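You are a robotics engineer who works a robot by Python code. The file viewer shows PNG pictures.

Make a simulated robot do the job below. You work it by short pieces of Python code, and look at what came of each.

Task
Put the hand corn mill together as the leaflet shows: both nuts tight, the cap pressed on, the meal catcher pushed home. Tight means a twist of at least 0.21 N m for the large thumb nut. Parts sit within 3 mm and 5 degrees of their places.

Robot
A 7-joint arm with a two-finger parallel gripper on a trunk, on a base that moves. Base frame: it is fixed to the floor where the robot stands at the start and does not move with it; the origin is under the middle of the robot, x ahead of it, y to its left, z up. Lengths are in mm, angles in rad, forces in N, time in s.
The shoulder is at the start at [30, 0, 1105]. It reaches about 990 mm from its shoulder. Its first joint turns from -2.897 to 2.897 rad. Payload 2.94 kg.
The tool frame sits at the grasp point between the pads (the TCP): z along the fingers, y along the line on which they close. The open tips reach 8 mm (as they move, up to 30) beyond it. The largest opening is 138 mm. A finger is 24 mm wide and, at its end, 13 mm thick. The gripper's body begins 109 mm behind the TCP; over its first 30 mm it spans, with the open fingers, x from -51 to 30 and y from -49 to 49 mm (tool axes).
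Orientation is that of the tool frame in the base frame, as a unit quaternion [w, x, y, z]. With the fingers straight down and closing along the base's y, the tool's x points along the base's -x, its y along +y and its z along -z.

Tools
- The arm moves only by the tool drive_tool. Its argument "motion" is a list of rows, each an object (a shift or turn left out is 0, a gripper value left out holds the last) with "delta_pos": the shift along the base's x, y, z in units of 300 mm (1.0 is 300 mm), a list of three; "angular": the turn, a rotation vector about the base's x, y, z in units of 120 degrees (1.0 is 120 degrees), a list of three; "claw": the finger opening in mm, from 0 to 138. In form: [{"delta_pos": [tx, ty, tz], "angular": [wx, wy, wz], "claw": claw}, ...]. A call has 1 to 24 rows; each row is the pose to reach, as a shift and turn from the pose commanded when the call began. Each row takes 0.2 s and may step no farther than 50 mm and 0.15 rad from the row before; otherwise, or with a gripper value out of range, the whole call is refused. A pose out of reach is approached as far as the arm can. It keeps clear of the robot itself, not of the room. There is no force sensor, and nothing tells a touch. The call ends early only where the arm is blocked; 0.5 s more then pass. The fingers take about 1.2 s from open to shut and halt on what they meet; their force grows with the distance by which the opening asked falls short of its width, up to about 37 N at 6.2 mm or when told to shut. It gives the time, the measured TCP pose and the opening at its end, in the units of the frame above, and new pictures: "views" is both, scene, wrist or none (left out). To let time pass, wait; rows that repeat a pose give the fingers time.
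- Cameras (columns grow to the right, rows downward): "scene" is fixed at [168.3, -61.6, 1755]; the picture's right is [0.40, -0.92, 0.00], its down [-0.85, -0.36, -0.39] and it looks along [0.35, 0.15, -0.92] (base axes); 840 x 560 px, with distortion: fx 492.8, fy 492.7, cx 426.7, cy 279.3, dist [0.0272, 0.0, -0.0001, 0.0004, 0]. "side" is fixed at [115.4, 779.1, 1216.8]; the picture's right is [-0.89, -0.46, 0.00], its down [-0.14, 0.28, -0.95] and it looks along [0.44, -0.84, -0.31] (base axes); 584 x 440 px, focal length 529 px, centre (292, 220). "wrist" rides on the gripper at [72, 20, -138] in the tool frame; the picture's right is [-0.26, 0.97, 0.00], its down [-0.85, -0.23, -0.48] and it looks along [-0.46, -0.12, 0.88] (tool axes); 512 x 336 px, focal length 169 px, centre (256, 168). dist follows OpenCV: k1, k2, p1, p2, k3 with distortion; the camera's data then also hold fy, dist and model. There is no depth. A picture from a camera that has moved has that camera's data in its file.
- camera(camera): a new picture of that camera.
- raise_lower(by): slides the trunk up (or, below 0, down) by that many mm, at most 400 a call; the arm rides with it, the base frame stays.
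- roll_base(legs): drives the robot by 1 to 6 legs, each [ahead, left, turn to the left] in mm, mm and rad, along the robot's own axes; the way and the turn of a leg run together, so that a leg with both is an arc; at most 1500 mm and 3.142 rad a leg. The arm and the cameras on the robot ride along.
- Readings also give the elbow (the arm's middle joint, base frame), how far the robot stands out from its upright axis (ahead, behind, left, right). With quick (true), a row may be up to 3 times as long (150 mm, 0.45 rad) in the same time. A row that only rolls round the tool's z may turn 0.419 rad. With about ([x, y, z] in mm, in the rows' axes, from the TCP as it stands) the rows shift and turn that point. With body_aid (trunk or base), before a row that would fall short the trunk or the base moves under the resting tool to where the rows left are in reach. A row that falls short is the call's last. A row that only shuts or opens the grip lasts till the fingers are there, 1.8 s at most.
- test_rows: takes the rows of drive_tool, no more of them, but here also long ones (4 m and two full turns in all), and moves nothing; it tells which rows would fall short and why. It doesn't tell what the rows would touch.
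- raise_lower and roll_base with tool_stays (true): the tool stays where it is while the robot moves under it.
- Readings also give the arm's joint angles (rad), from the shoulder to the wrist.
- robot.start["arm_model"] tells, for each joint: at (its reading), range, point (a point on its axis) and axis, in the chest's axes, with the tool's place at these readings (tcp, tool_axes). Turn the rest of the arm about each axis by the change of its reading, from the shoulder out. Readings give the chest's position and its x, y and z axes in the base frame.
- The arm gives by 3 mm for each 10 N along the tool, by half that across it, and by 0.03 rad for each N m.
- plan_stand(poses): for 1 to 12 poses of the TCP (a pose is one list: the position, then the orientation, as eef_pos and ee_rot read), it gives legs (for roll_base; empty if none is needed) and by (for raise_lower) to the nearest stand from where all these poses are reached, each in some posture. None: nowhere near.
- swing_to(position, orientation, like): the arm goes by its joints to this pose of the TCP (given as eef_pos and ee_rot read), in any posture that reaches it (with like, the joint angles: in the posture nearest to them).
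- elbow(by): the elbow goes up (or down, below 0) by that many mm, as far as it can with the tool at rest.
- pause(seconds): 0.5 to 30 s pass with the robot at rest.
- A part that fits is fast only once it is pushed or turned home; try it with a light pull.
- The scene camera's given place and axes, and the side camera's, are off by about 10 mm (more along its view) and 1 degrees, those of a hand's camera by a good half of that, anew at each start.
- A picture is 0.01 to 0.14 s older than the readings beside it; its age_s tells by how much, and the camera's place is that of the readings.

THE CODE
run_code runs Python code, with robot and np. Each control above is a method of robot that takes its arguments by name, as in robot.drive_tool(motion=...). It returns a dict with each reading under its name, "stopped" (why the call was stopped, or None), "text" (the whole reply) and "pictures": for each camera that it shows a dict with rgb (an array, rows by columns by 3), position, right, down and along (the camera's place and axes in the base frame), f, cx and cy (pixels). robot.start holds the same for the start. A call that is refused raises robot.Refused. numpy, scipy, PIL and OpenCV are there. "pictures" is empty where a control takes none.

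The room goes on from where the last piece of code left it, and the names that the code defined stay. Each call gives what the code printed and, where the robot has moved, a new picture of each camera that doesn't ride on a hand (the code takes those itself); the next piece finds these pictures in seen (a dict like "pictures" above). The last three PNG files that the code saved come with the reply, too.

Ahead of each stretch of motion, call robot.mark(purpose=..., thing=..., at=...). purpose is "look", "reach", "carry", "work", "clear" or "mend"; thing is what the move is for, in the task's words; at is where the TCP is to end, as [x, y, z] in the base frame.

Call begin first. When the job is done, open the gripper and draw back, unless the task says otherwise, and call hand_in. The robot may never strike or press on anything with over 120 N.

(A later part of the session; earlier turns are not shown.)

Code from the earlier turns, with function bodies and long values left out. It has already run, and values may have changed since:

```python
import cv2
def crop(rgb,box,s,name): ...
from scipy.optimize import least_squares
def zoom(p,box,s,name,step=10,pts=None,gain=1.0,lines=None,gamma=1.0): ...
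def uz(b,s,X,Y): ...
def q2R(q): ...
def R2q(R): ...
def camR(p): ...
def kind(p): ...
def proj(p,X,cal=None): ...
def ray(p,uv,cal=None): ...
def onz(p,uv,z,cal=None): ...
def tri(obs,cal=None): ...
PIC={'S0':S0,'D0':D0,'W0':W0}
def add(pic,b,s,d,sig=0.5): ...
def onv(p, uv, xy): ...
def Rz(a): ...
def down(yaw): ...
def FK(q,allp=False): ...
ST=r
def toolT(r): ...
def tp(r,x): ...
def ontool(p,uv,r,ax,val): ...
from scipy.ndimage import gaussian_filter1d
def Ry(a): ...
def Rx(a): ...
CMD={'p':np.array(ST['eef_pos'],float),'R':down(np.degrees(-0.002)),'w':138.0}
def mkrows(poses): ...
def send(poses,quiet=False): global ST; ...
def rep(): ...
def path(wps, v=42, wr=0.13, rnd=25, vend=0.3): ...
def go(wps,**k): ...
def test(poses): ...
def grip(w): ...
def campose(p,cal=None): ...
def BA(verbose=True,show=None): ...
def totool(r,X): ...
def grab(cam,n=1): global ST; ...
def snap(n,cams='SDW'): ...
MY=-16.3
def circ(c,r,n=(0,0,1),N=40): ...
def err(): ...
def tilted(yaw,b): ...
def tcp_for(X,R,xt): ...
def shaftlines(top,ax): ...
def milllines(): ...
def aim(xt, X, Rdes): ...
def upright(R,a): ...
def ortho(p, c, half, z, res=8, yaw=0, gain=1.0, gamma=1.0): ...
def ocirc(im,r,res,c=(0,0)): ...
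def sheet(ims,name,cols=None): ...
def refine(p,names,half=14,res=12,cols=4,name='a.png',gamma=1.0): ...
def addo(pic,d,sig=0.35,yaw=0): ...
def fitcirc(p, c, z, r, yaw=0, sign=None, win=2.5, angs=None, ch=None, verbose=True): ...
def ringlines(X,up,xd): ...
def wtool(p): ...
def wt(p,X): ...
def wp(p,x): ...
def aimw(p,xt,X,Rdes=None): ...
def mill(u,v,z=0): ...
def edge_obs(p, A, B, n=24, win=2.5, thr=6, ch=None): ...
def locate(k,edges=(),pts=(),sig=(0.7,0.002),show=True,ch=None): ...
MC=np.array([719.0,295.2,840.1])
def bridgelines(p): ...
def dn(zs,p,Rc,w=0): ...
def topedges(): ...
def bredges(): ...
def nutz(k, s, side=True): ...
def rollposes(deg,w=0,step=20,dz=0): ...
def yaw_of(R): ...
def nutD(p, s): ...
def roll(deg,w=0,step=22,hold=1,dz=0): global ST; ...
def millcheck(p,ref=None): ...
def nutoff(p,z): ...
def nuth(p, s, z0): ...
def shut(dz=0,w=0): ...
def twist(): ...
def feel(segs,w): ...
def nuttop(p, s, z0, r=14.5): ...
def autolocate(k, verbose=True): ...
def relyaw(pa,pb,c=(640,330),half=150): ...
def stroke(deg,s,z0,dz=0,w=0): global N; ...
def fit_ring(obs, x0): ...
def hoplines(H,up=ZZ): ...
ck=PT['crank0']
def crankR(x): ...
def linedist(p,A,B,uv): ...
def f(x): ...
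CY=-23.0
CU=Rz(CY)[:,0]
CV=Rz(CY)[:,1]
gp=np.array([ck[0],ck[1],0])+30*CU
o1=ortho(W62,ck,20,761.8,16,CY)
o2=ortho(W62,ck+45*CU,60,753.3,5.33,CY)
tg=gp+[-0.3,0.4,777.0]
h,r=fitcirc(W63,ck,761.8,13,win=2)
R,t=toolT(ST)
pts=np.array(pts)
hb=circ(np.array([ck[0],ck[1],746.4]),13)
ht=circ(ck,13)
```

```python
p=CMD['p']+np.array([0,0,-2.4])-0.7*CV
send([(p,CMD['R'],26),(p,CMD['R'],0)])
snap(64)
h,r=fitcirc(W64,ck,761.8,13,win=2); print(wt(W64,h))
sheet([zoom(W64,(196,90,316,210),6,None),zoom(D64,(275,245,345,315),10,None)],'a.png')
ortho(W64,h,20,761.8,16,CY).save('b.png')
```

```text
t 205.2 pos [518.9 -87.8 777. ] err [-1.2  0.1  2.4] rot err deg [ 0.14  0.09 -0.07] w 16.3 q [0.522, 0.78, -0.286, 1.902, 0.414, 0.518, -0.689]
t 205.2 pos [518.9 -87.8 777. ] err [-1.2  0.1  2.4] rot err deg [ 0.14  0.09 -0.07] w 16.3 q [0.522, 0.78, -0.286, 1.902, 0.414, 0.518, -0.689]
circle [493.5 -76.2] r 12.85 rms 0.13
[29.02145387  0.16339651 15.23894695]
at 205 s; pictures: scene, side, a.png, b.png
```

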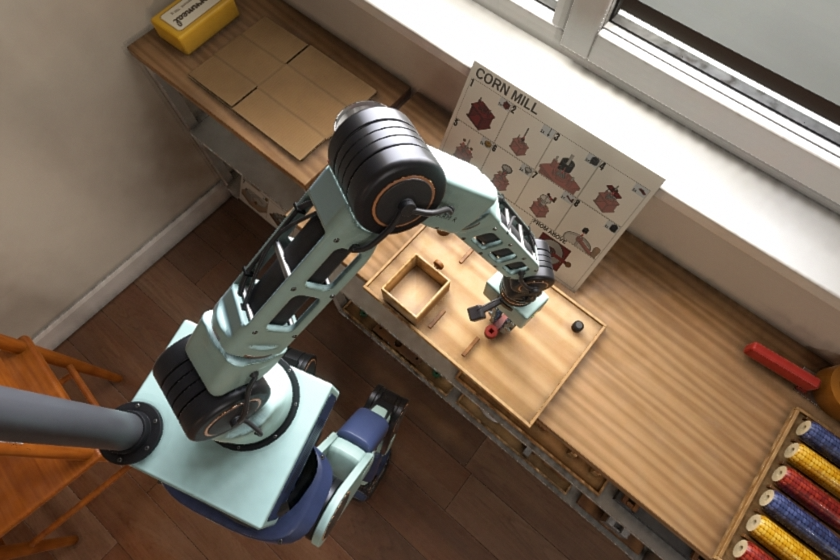

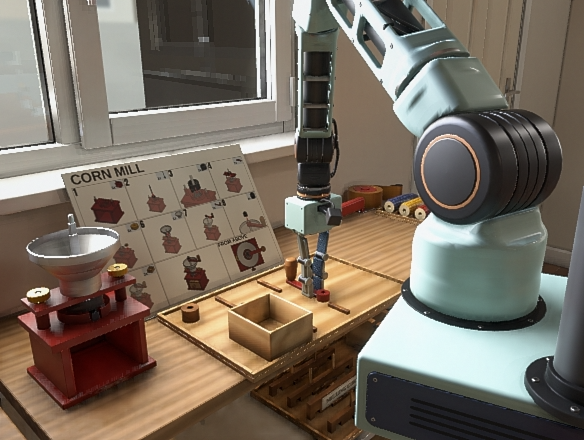

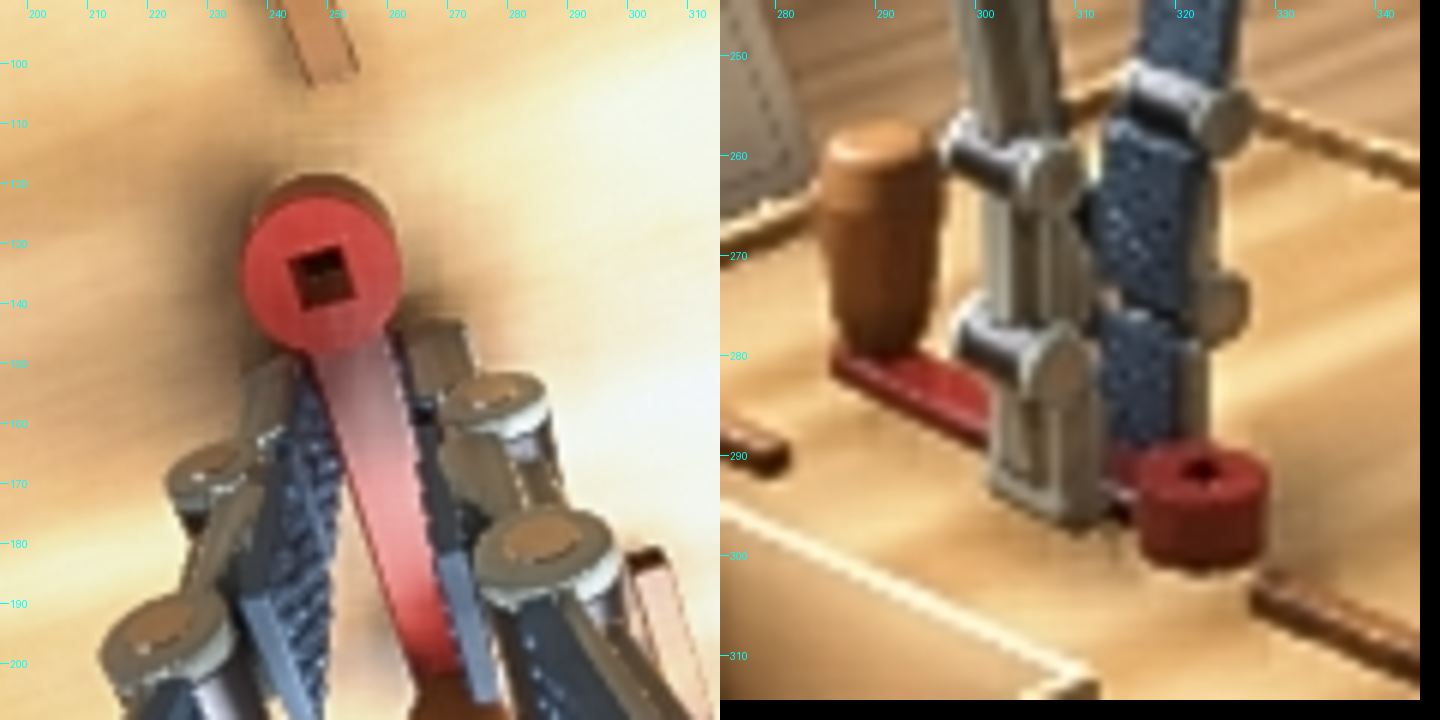

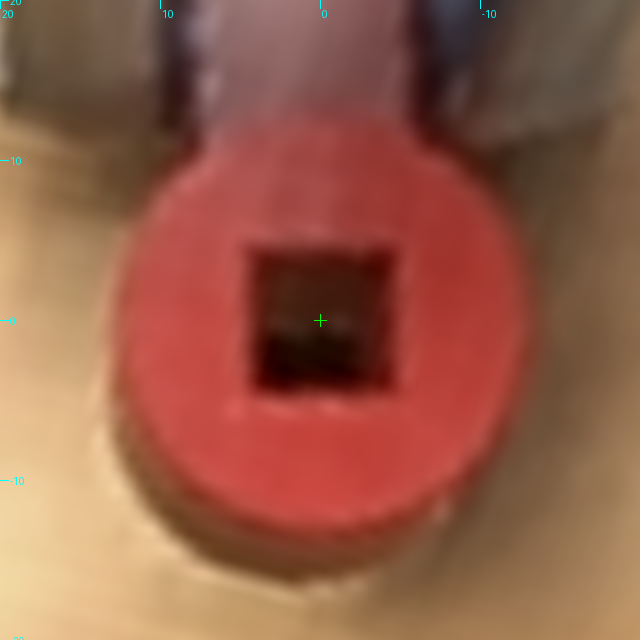

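```python
xh=wt(W64,h)
Rf=down(MY-90)
fin=np.array([MC[0],MC[1],979.5])-Rf@xh
print(fin)
robot.mark(purpose="carry",thing="crank",at=fin.round(1).tolist())
send(path([(CMD['p']+[0,0,50],None,0)],v=18))
snap(65)
sheet([zoom(W64,(216,100,296,220),6,None),zoom(W65,(216,100,296,220),6,None),zoom(D65,(275,220,345,300),9,None)],'a.png')
```

```text
[710.69781522 267.39091495 994.73894695]
t 206.5 pos [521.7 -88.4 827.1] err [ 1.6 -0.5  2.5] rot err deg [ 0.14  0.09 -0.18] w 16.3 q [0.48, 0.675, -0.337, 1.909, 0.365, 0.62, -0.646]
t 206.5 pos [521.7 -88.4 827.1] err [ 1.6 -0.5  2.5] rot err deg [ 0.14  0.09 -0.18] w 16.3 q [0.48, 0.675, -0.337, 1.909, 0.365, 0.62, -0.646]
at 207 s; pictures: scene, side, a.png
```

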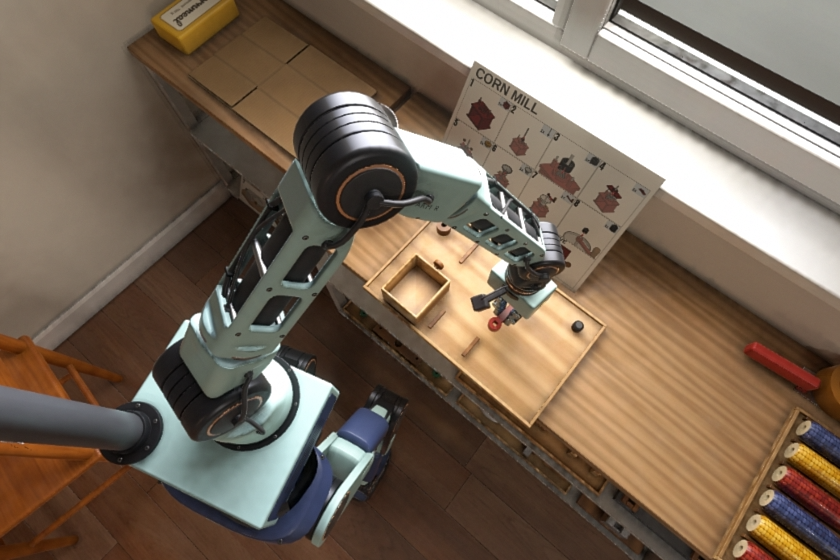

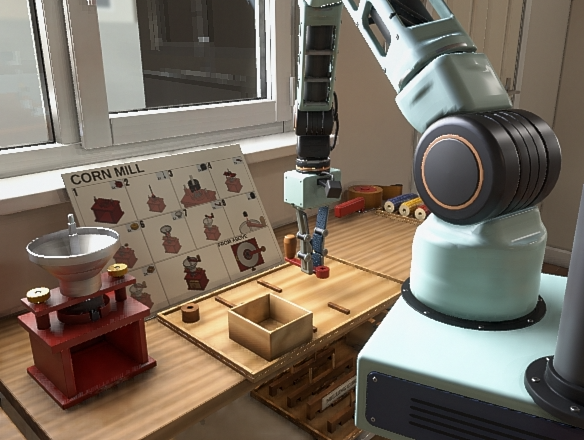

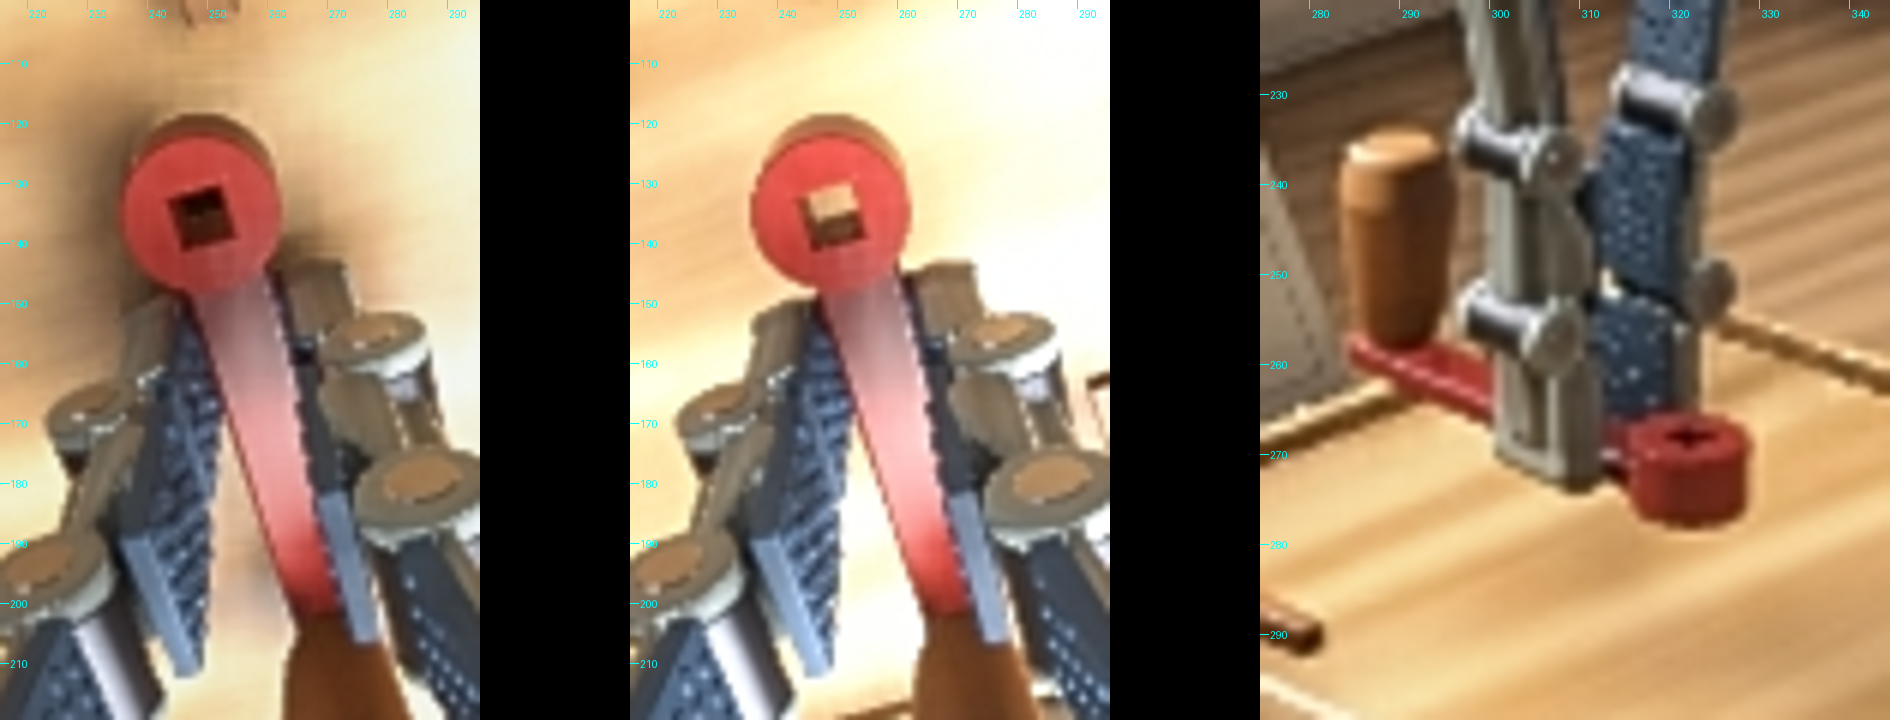

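```python
hv=fin+[0,0,40]
P=path([((535,-60,900),down(-32),0),((620,110,1025),down(-72),0),(fin+[-8,-15,52],down(-103),0),(hv,Rf,0)],v=30,wr=0.09,rnd=40)
print(len(P)); send(P)
snap(66)
st=np.array([718.8,295.3,994.2])
sheet([zoom(W66,(206,90,306,200),7,None,pts=proj(W66,st)),zoom(D66,(30,160,130,270),7,None,pts=proj(D66,st))],'a.png')
zoom(W66,(0,0,512,336),2.5,'b.png',step=50)
```

```text
20
t 211.0 pos [ 711.4  267.8 1034.1] err [ 0.7  0.4 -0.6] rot err deg [ 0.05 -0.25  0.2 ] w 16.3 q [-0.525, 0.546, -0.656, 1.494, 0.349, 1.215, 1.67]
t 211.0 pos [ 711.4  267.8 1034.1] err [ 0.7  0.4 -0.6] rot err deg [ 0.05 -0.25  0.2 ] w 16.3 q [-0.525, 0.546, -0.656, 1.494, 0.349, 1.215, 1.67]
at 211 s; pictures: scene, side, a.png, b.png
```

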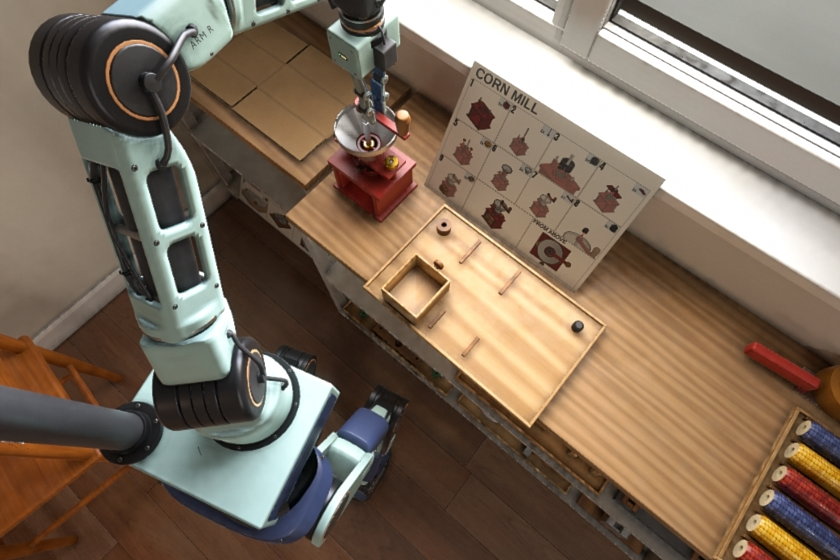

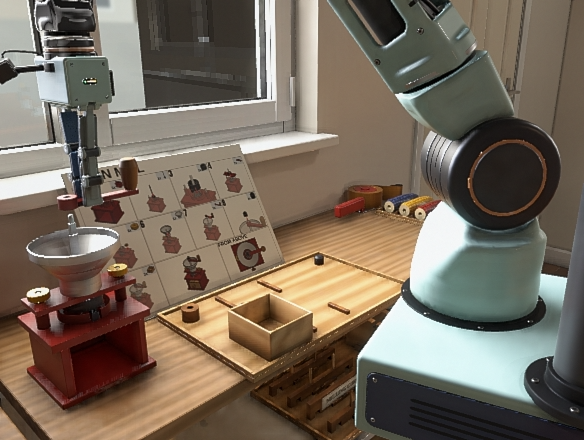

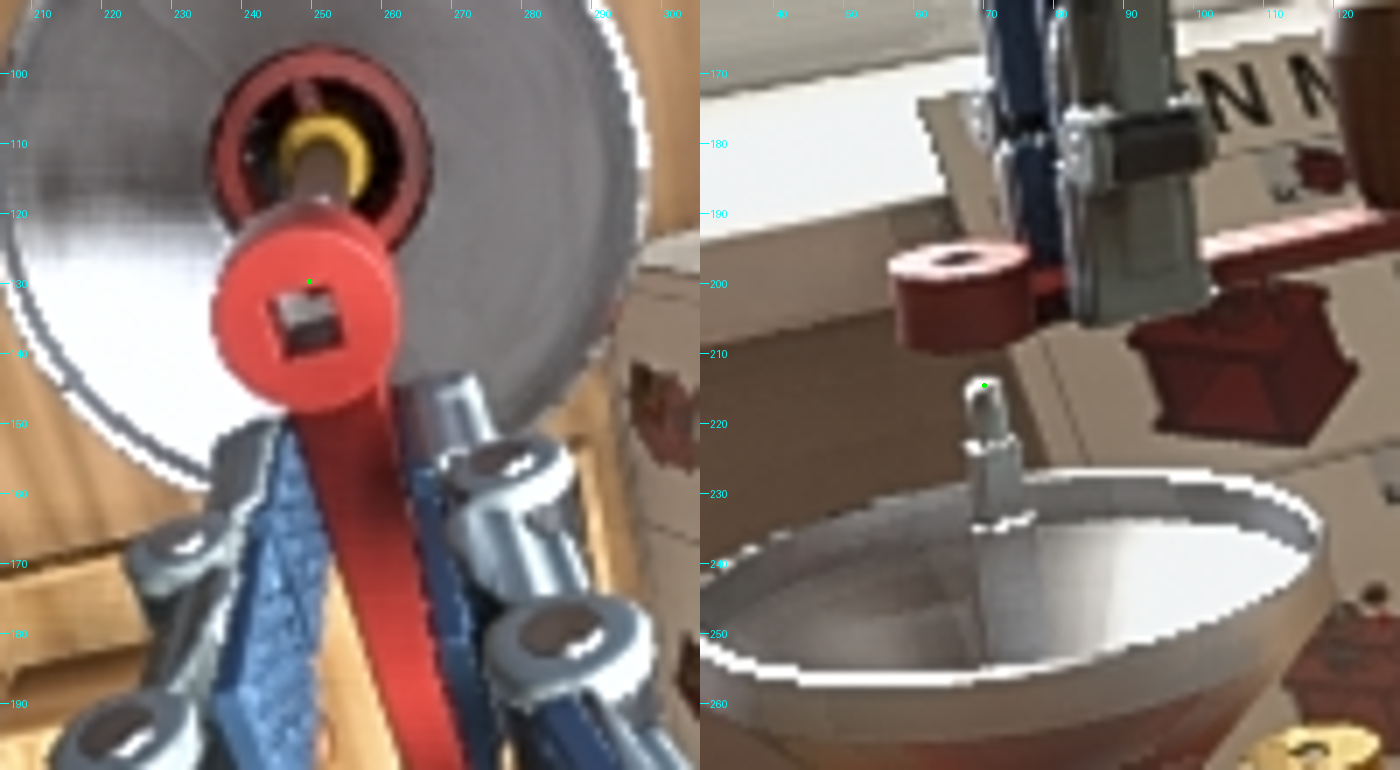

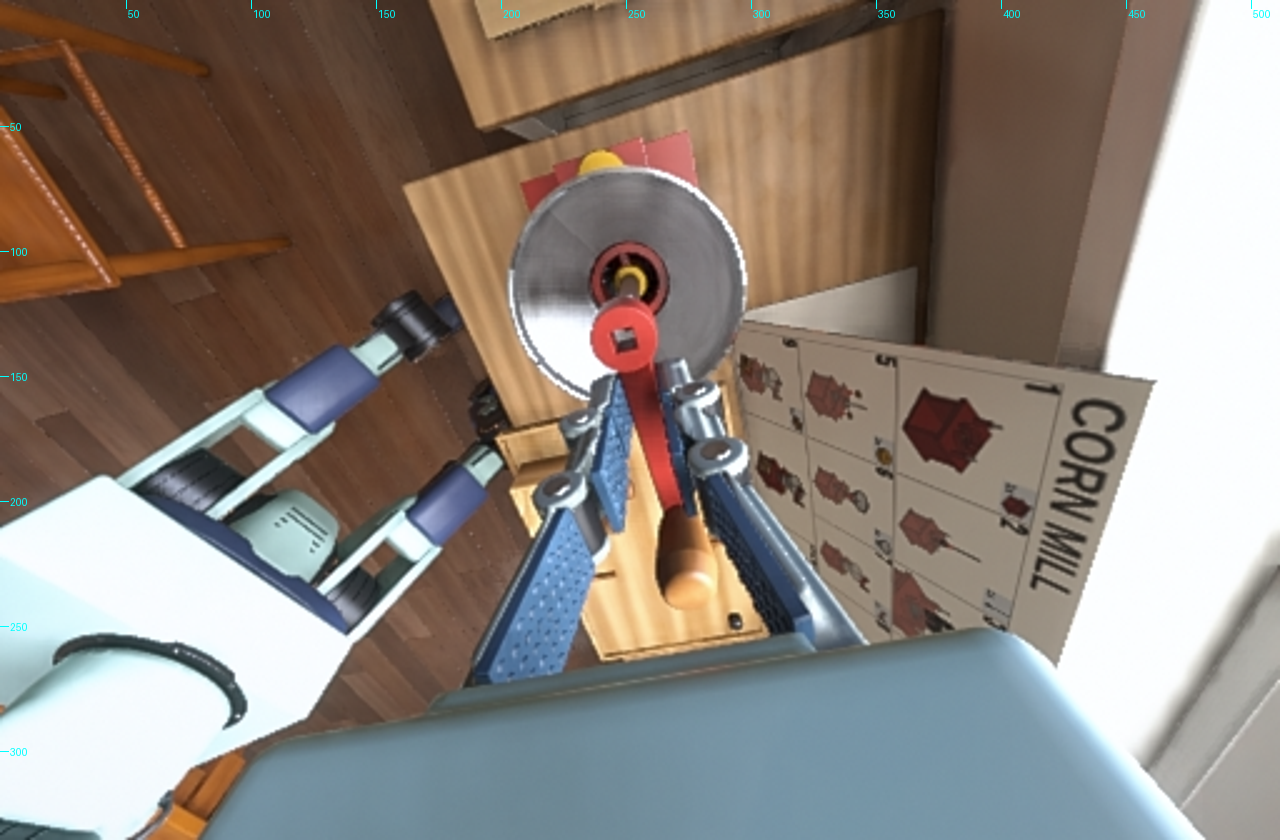

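```python
for k in ('W60','W61','W66'):
    p=PIC[k]
    angs=None
    print(k)
    c,r=fitcirc(p,MC,954,62,win=2.5)
    c2,r2=fitcirc(p,MC,880,24,win=2)
print(onz(W61,(256.8,168.2),994.2), onz(W60,uz((0,0),2.5,642,421),994.2))
hc=wp(W66,xh); print('hub top (reading)',hc)
lines=[proj(D66,circ(hc,13)),proj(D66,circ(hc-[0,0,15.4],13)),proj(D66,circ(st,3.5))]
sheet([zoom(D66,(50,190,90,240),18,None,lines=lines),ortho(W66,MC,30,880,15,MY)],'a.png')
```

```text
W60
circle [718.99 295.51] r 60.82 rms 0.73
circle [720.74 292.66] r 23.2 rms 0.59
W61
circle [718.24 295.3 ] r 62.11 rms 0.98
circle [719.76 292.89] r 22.76 rms 0.53
W66
circle [718.04 294.58] r 60.49 rms 0.65
circle [717.96 293.35] r 25.57 rms 0.55
[719.66953359 293.81914805 994.2       ] [719.58501059 296.30131678 994.2       ]
hub top (reading) [ 719.32303411  295.83668191 1018.56529782]
at 211 s; pictures: a.png
```

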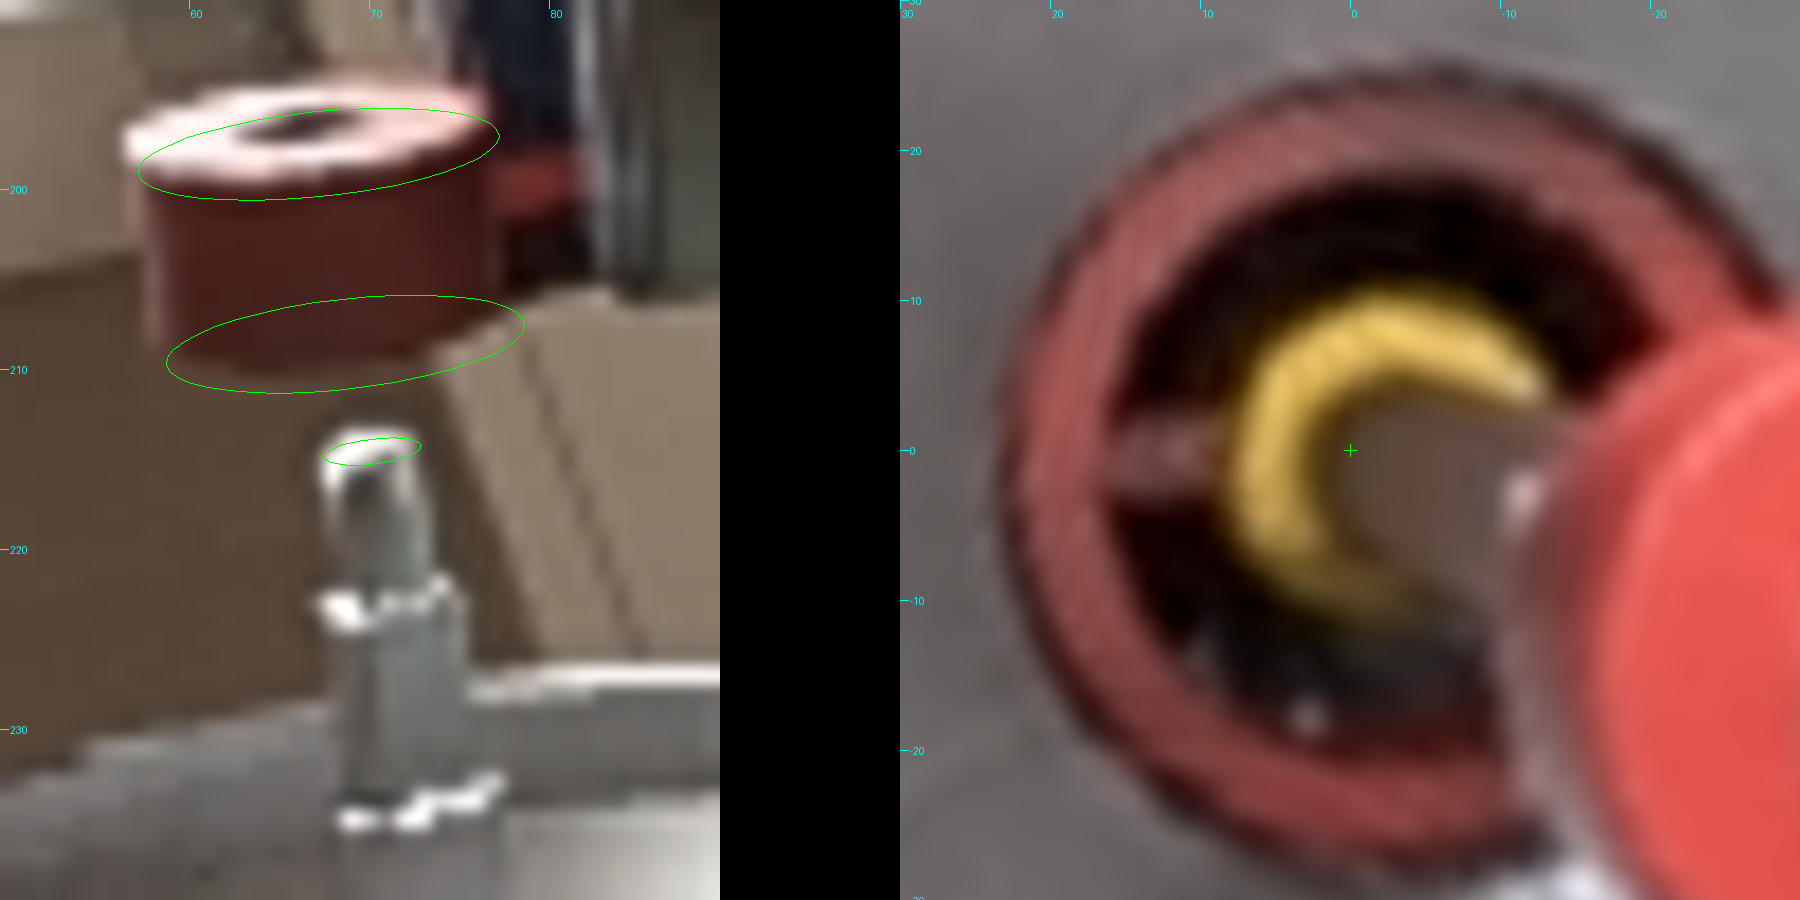

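```python
def ringfit(p,c,z,r,angs,win=2.5,mode='max',ch=(1,1,1)):
    # radial profile; bright ridge (max) or dark ridge (min)
    g=np.linspace(-win,win,51); P=[]
    im=(p['rgb'].astype(np.float32)@np.array(ch,np.float32))
    for a in np.radians(angs):
        d=np.array([np.cos(a),np.sin(a),0]); X=np.array([c[0],c[1],z])+(r+g)[:,None]*d
        uv=proj(p,X).astype(np.float32); v=cv2.remap(im,uv[:,0][None],uv[:,1][None],cv2.INTER_CUBIC)[0]
        v=gaussian_filter1d(v,3); i=np.argmax(v) if mode=='max' else np.argmin(v)
        if 0<i<50: P.append(X[i,:2])
    P=np.array(P)
    s=least_squares(lambda x:np.linalg.norm(P-x[:2],axis=1)-x[2],[c[0],c[1],r],loss='cauchy',f_scale=0.4)
    return s.x.round(2),len(P),np.median(np.abs(s.fun)).round(2)
for k,skip in (('W60',-28),('W61',-16),('W66',-106)):
    a=np.arange(skip+50,skip+310,3)
    print(k,'rim',ringfit(PIC[k],MC,954,61,a,3))
    for z in (880,886,892): print('  collar',z,ringfit(PIC[k],MC,z,26,a,4,'min'))
sheet([ortho(W60,MC,70,954,6,MY),ortho(W66,MC,70,954,6,MY)],'a.png')
zoom(S66,(345,95,395,155),16,'b.png',lines=[proj(S66,circ(hc,13)),proj(S66,circ(st,3.5))])
```

```text
W60 rim (array([719.79, 296.81,  60.86]), 72, np.float64(0.25))
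  collar 880 (array([725.78, 291.37,  27.17]), 49, np.float64(0.15))
  collar 886 (array([724.27, 292.73,  26.57]), 50, np.float64(0.1))
  collar 892 (array([722.8 , 294.11,  25.93]), 60, np.float64(0.1))
W61 rim (array([719.08, 294.95,  60.95]), 75, np.float64(0.33))
  collar 880 (array([721.69, 293.5 ,  26.7 ]), 51, np.float64(0.87))
  collar 886 (array([723.63, 292.16,  26.66]), 51, np.float64(0.1))
  collar 892 (array([721.96, 293.16,  26.05]), 74, np.float64(0.12))
W66 rim (array([719.18, 295.02,  60.6 ]), 85, np.float64(0.21))
  collar 880 (array([716.64, 292.47,  25.97]), 76, np.float64(0.16))
  collar 886 (array([717.39, 293.4 ,  25.43]), 86, np.float64(0.17))
  collar 892 (array([718.07, 294.25,  24.93]), 85, np.float64(0.17))
at 211 s; pictures: a.png, b.png
```

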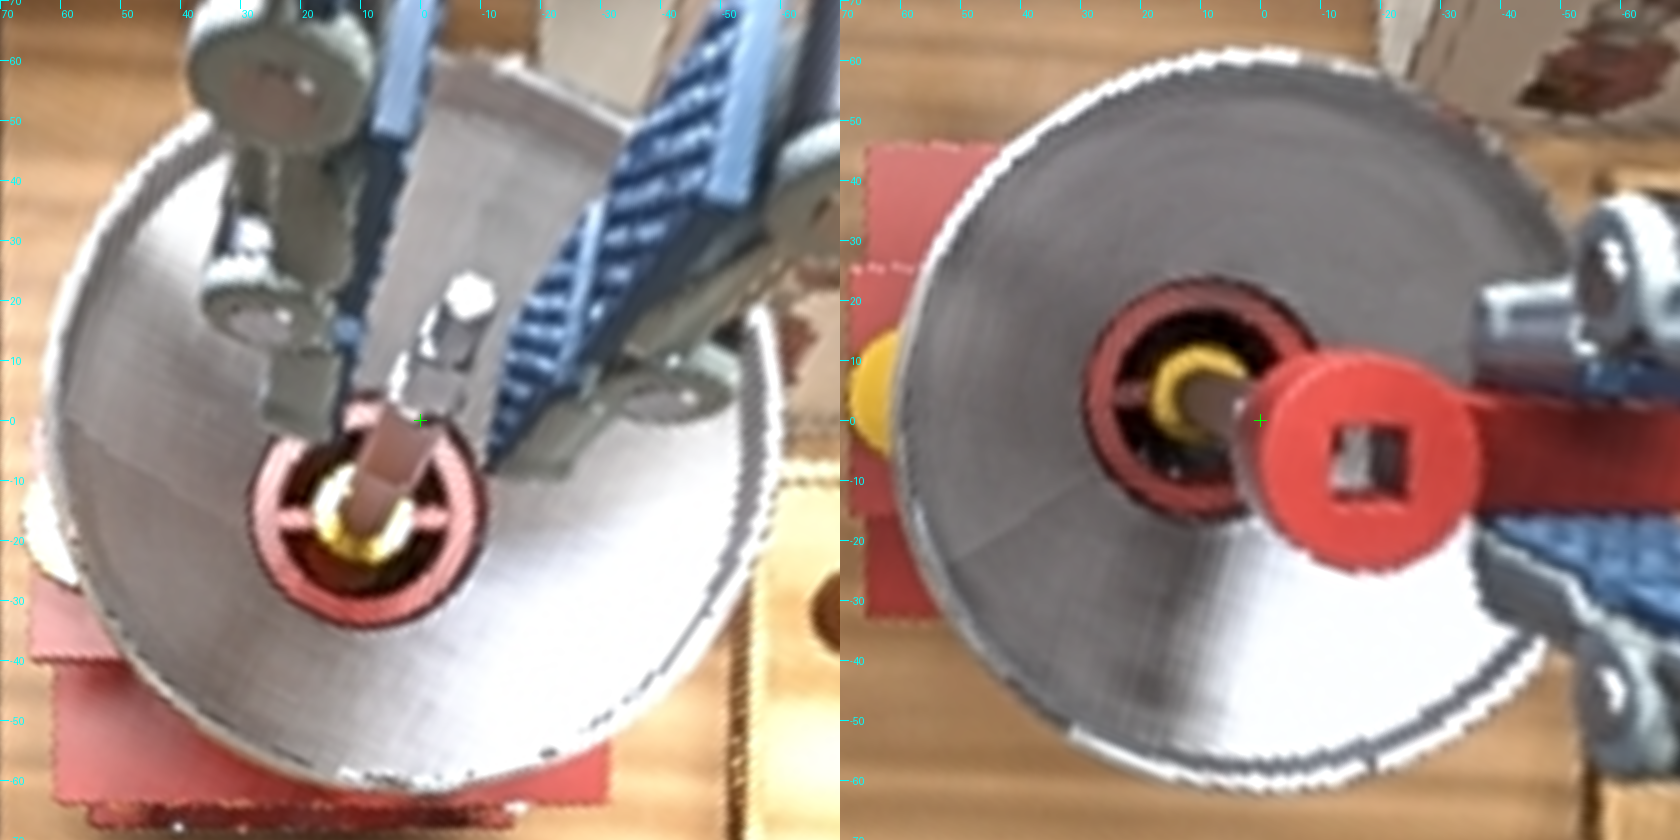

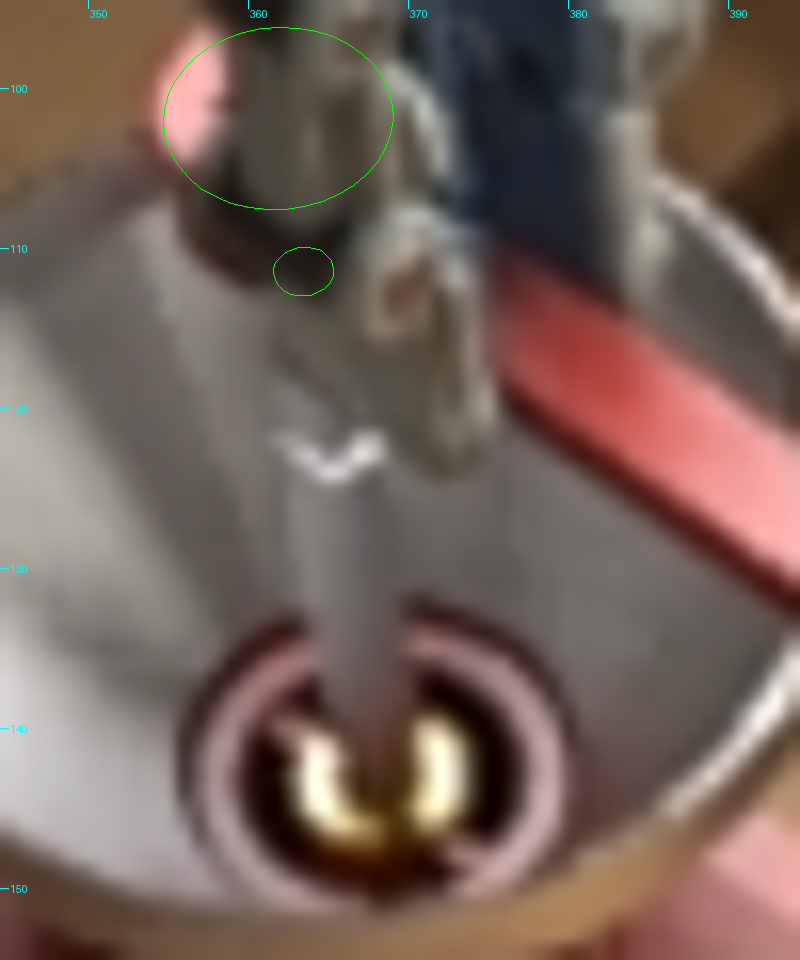

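```python
p=CMD['p']+[-0.6,-1.3,0]; Rc=CMD['R']
dn([3,8,14,18,20],p,Rc)
snap(67)
hc=wp(W67,xh); print(hc)
print('rim',ringfit(W67,MC,954,61,np.arange(-56,204,3),3))
sheet([zoom(W67,(226,110,272,156),16,None),zoom(D67,(50,200,96,246),16,None,lines=[proj(D67,circ(hc,13))])],'a.png')
```

```text
t 212.5 pos [ 713.1  264.7 1014.8] err [ 3.  -1.4  0.1] rot err deg [ 0.21 -0.28  0.2 ] w 16.3 q [-0.517, 0.567, -0.646, 1.524, 0.363, 1.169, 1.655]
t 212.5 pos [ 713.1  264.7 1014.8] err [ 3.  -1.4  0.1] rot err deg [ 0.21 -0.28  0.2 ] w 16.3 q [-0.517, 0.567, -0.646, 1.524, 0.363, 1.169, 1.655]
[720.69926295 293.20885821 999.59012383]
rim (array([719.97, 293.86,  60.85]), 72, np.float64(0.19))
at 212 s; pictures: scene, side, a.png
```

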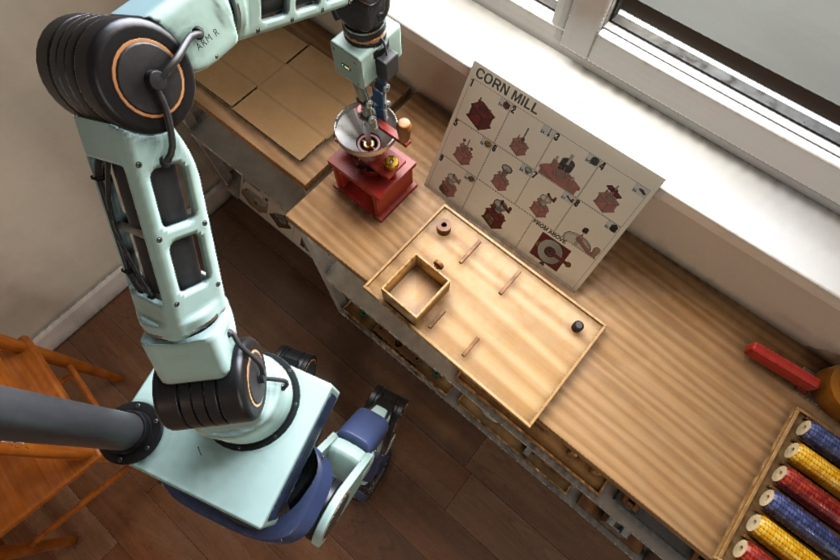

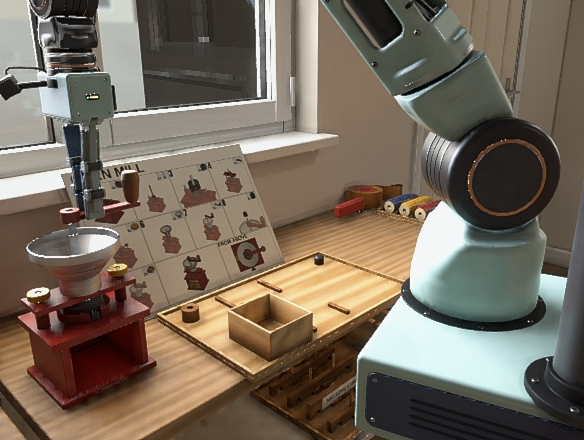

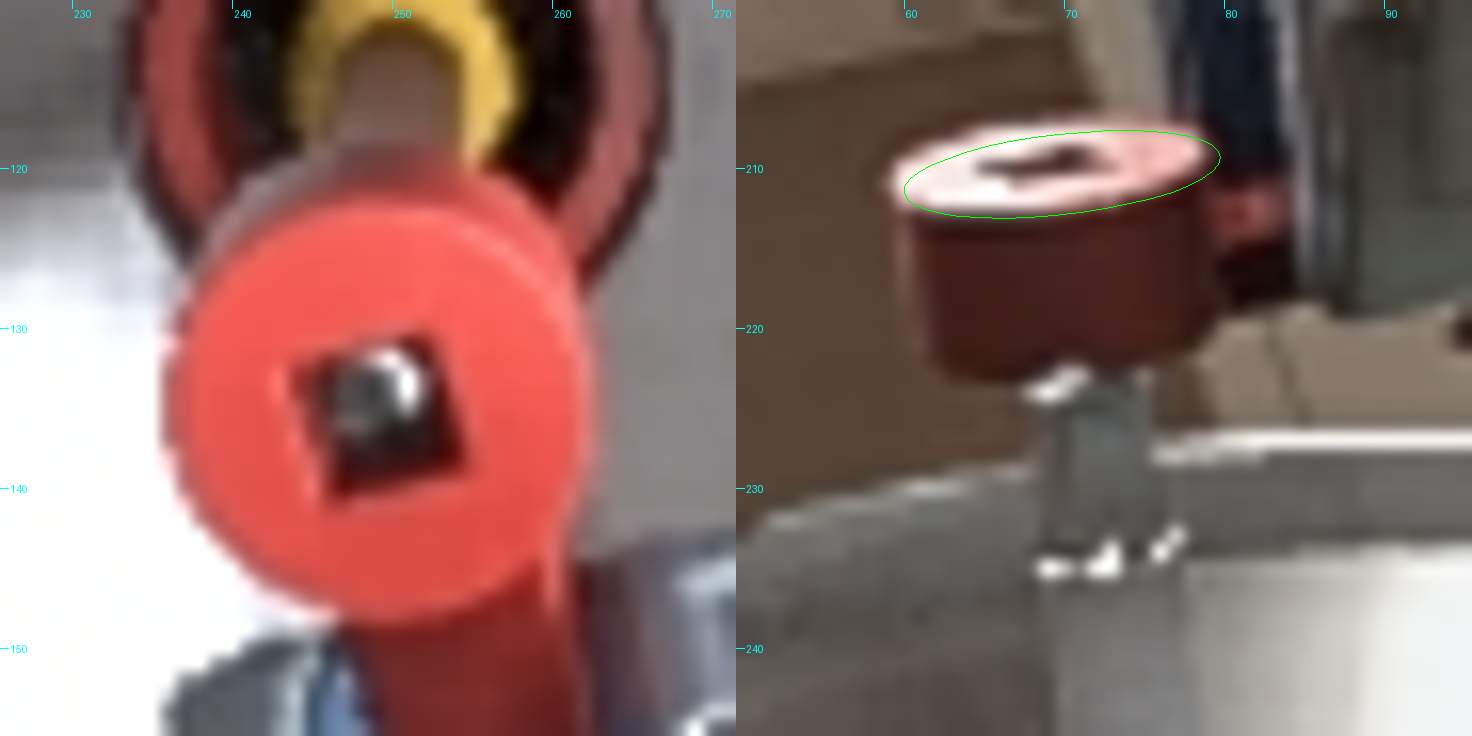

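```python
print(proj(W67,wp(W67,xh)),proj(W67,wp(W67,xh+[0,0,5.4])), wt(W67,onz(W67,(248.7,134.0),994.2))-xh)
p=CMD['p'].copy()+[-0.3,0.2,0]
dn([2,4,6,9],p,Rc)
snap(68)
sheet([zoom(W68,(226,110,272,156),16,None),zoom(D68,(50,200,96,246),16,None)],'a.png')
```

```text
[249.28314697 135.98623665] [249.44669703 134.27442785] [ 0.46804984 -0.63599378  5.39024092]
t 213.7 pos [ 711.9  266.8 1004.8] err [ 2.1  0.5 -0.9] rot err deg [ 0.14 -0.18  0.2 ] w 16.3 q [-0.517, 0.574, -0.641, 1.541, 0.368, 1.145, 1.653]
t 213.7 pos [ 711.9  266.8 1004.8] err [ 2.1  0.5 -0.9] rot err deg [ 0.14 -0.18  0.2 ] w 16.3 q [-0.517, 0.574, -0.641, 1.541, 0.368, 1.145, 1.653]
at 214 s; pictures: scene, side, a.png
```

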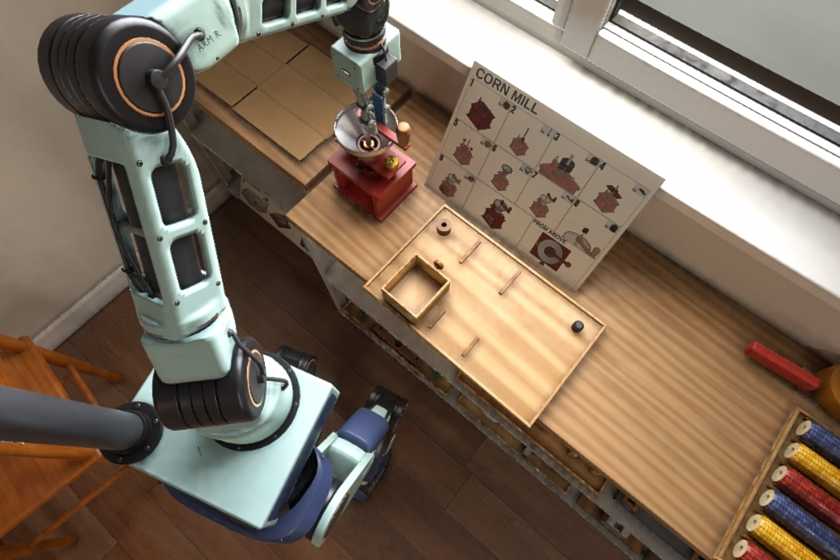

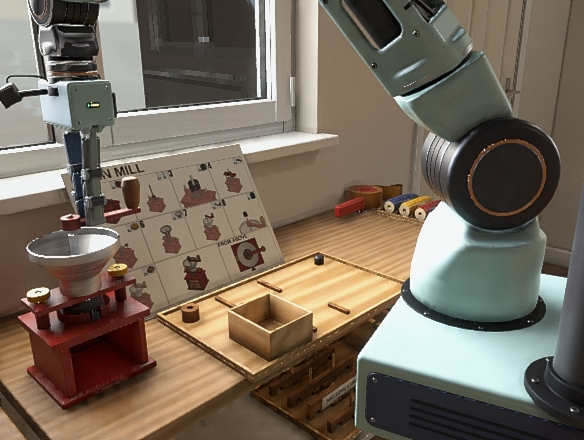

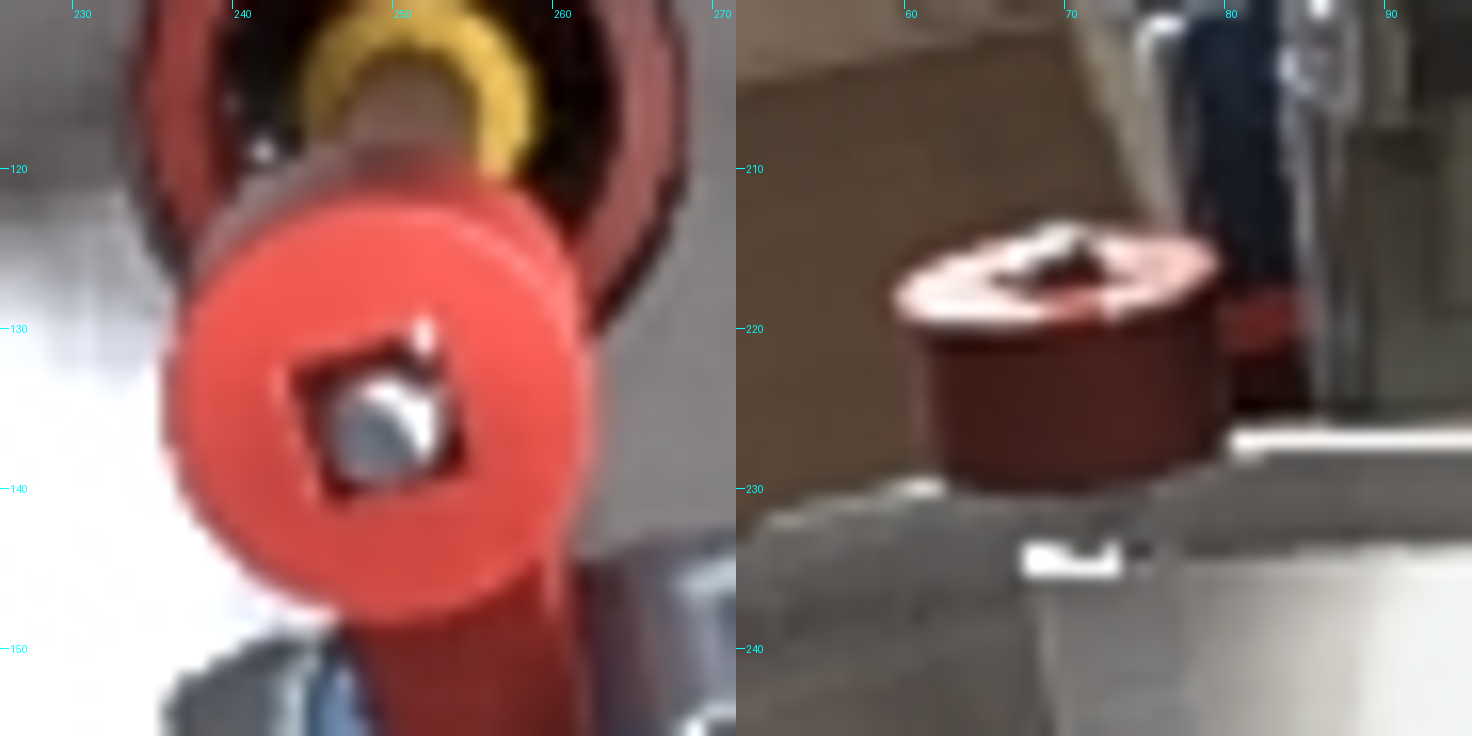

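```python
p=CMD['p'].copy()
dn([3,6,9,11,12.5],p,Rc)
snap(69)
sheet([zoom(W69,(226,110,272,156),16,None),zoom(D69,(50,200,96,246),16,None)],'a.png')
zoom(D69,(40,170,150,260),9,'b.png')
```

```text
t 215.0 pos [711.7 266.4 994.7] err [1.9 0.1 1.5] rot err deg [ 0.44 -0.39  0.2 ] w 16.3 q [-0.511, 0.583, -0.634, 1.557, 0.379, 1.121, 1.644]
t 215.0 pos [711.7 266.4 994.7] err [1.9 0.1 1.5] rot err deg [ 0.44 -0.39  0.2 ] w 16.3 q [-0.511, 0.583, -0.634, 1.557, 0.379, 1.121, 1.644]
at 215 s; pictures: scene, side, a.png, b.png
```

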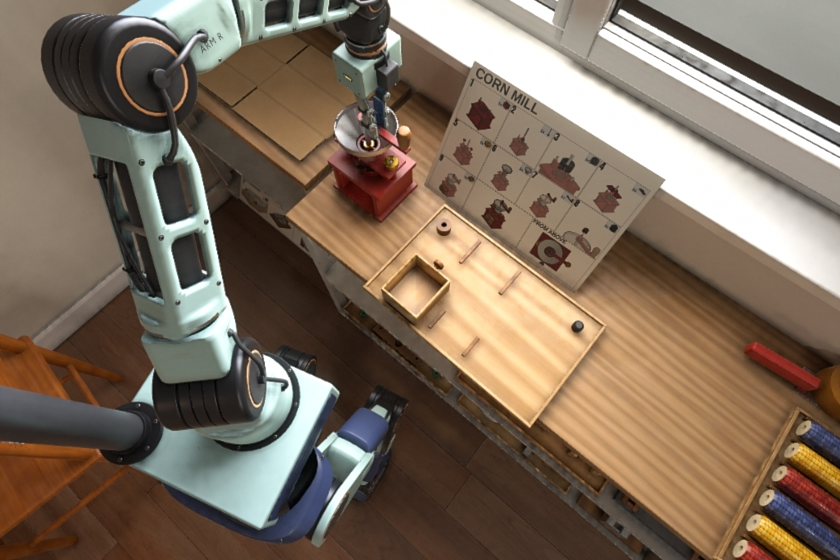

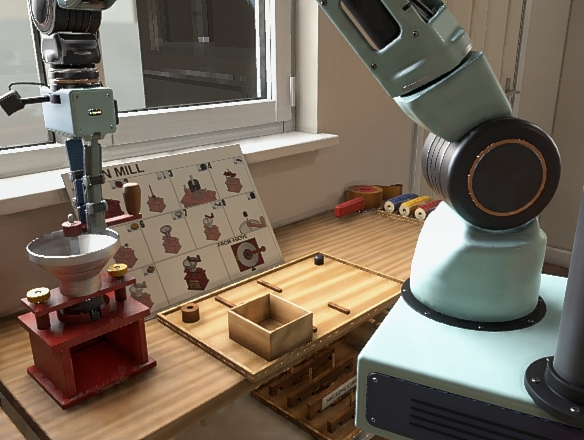

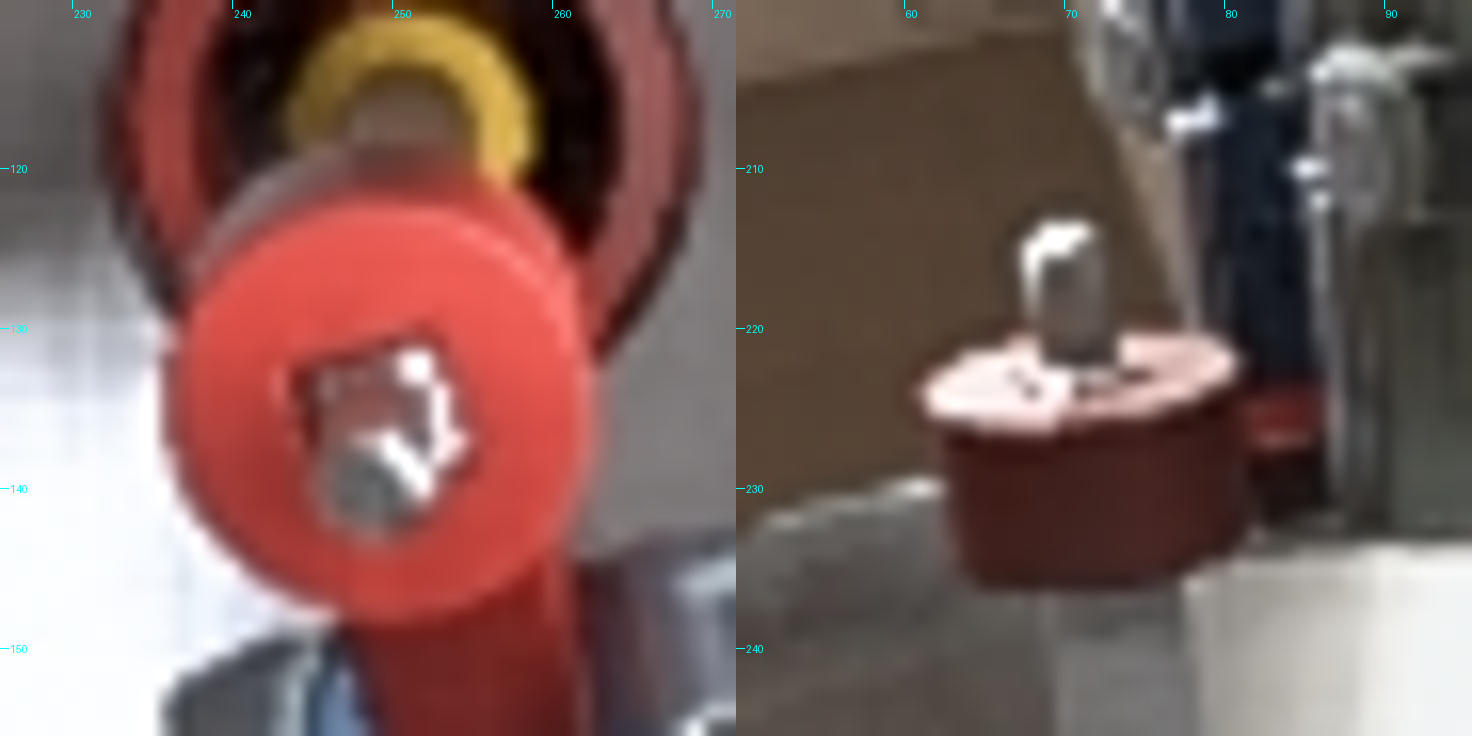

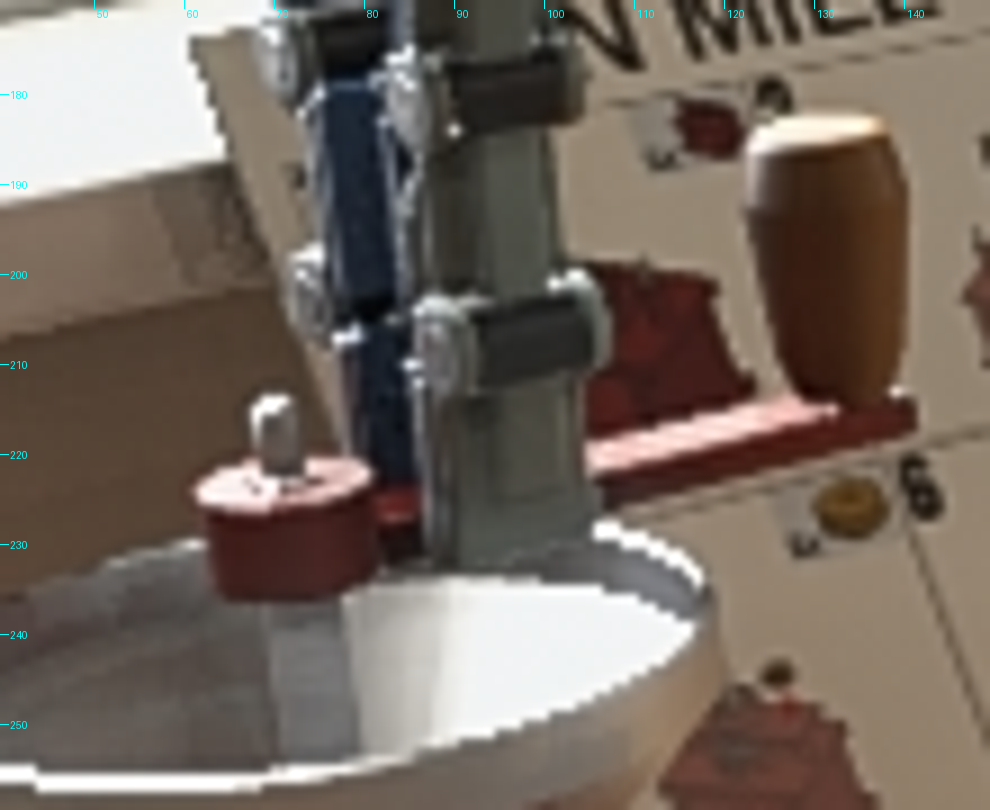

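```python
robot.mark(purpose="clear",thing="crank",at=(CMD['p']+[0,0,55]).round(1).tolist())
p=CMD['p'].copy()
send([(p+[0,0,1],Rc,30)],True)
cp=np.array([575.6,-236.2,764.0])
robot.mark(purpose="reach",thing="cap",at=[575.6,-236.2,779])
P=path([(p+[0,0,72],None,34),((650,110,1070),down(-85),38),((590,-190,910),down(-42),40),(cp+[0,0,90],down(-35),40),(cp+[0,0,55],None,40)],rnd=30)
print(len(P)); send(P)
snap(70)
sheet([zoom(W70,(206,100,306,200),7,None,pts=proj(W70,cp)),zoom(D70,(40,170,150,270),7,None)],'a.png')
ortho(W70,cp,20,764,16,-35).save('b.png')
```

```text
19
t 219.9 pos [ 576.5 -236.1  819.3] err [0.9 0.1 0.3] rot err deg [-0.14 -0.07  0.2 ] w 39.5 q [0.641, 0.998, -0.391, 1.285, 0.41, 0.935, -0.501]
t 219.9 pos [ 576.5 -236.1  819.3] err [0.9 0.1 0.3] rot err deg [-0.14 -0.07  0.2 ] w 39.5 q [0.641, 0.998, -0.391, 1.285, 0.41, 0.935, -0.501]
at 220 s; pictures: scene, side, a.png, b.png
```

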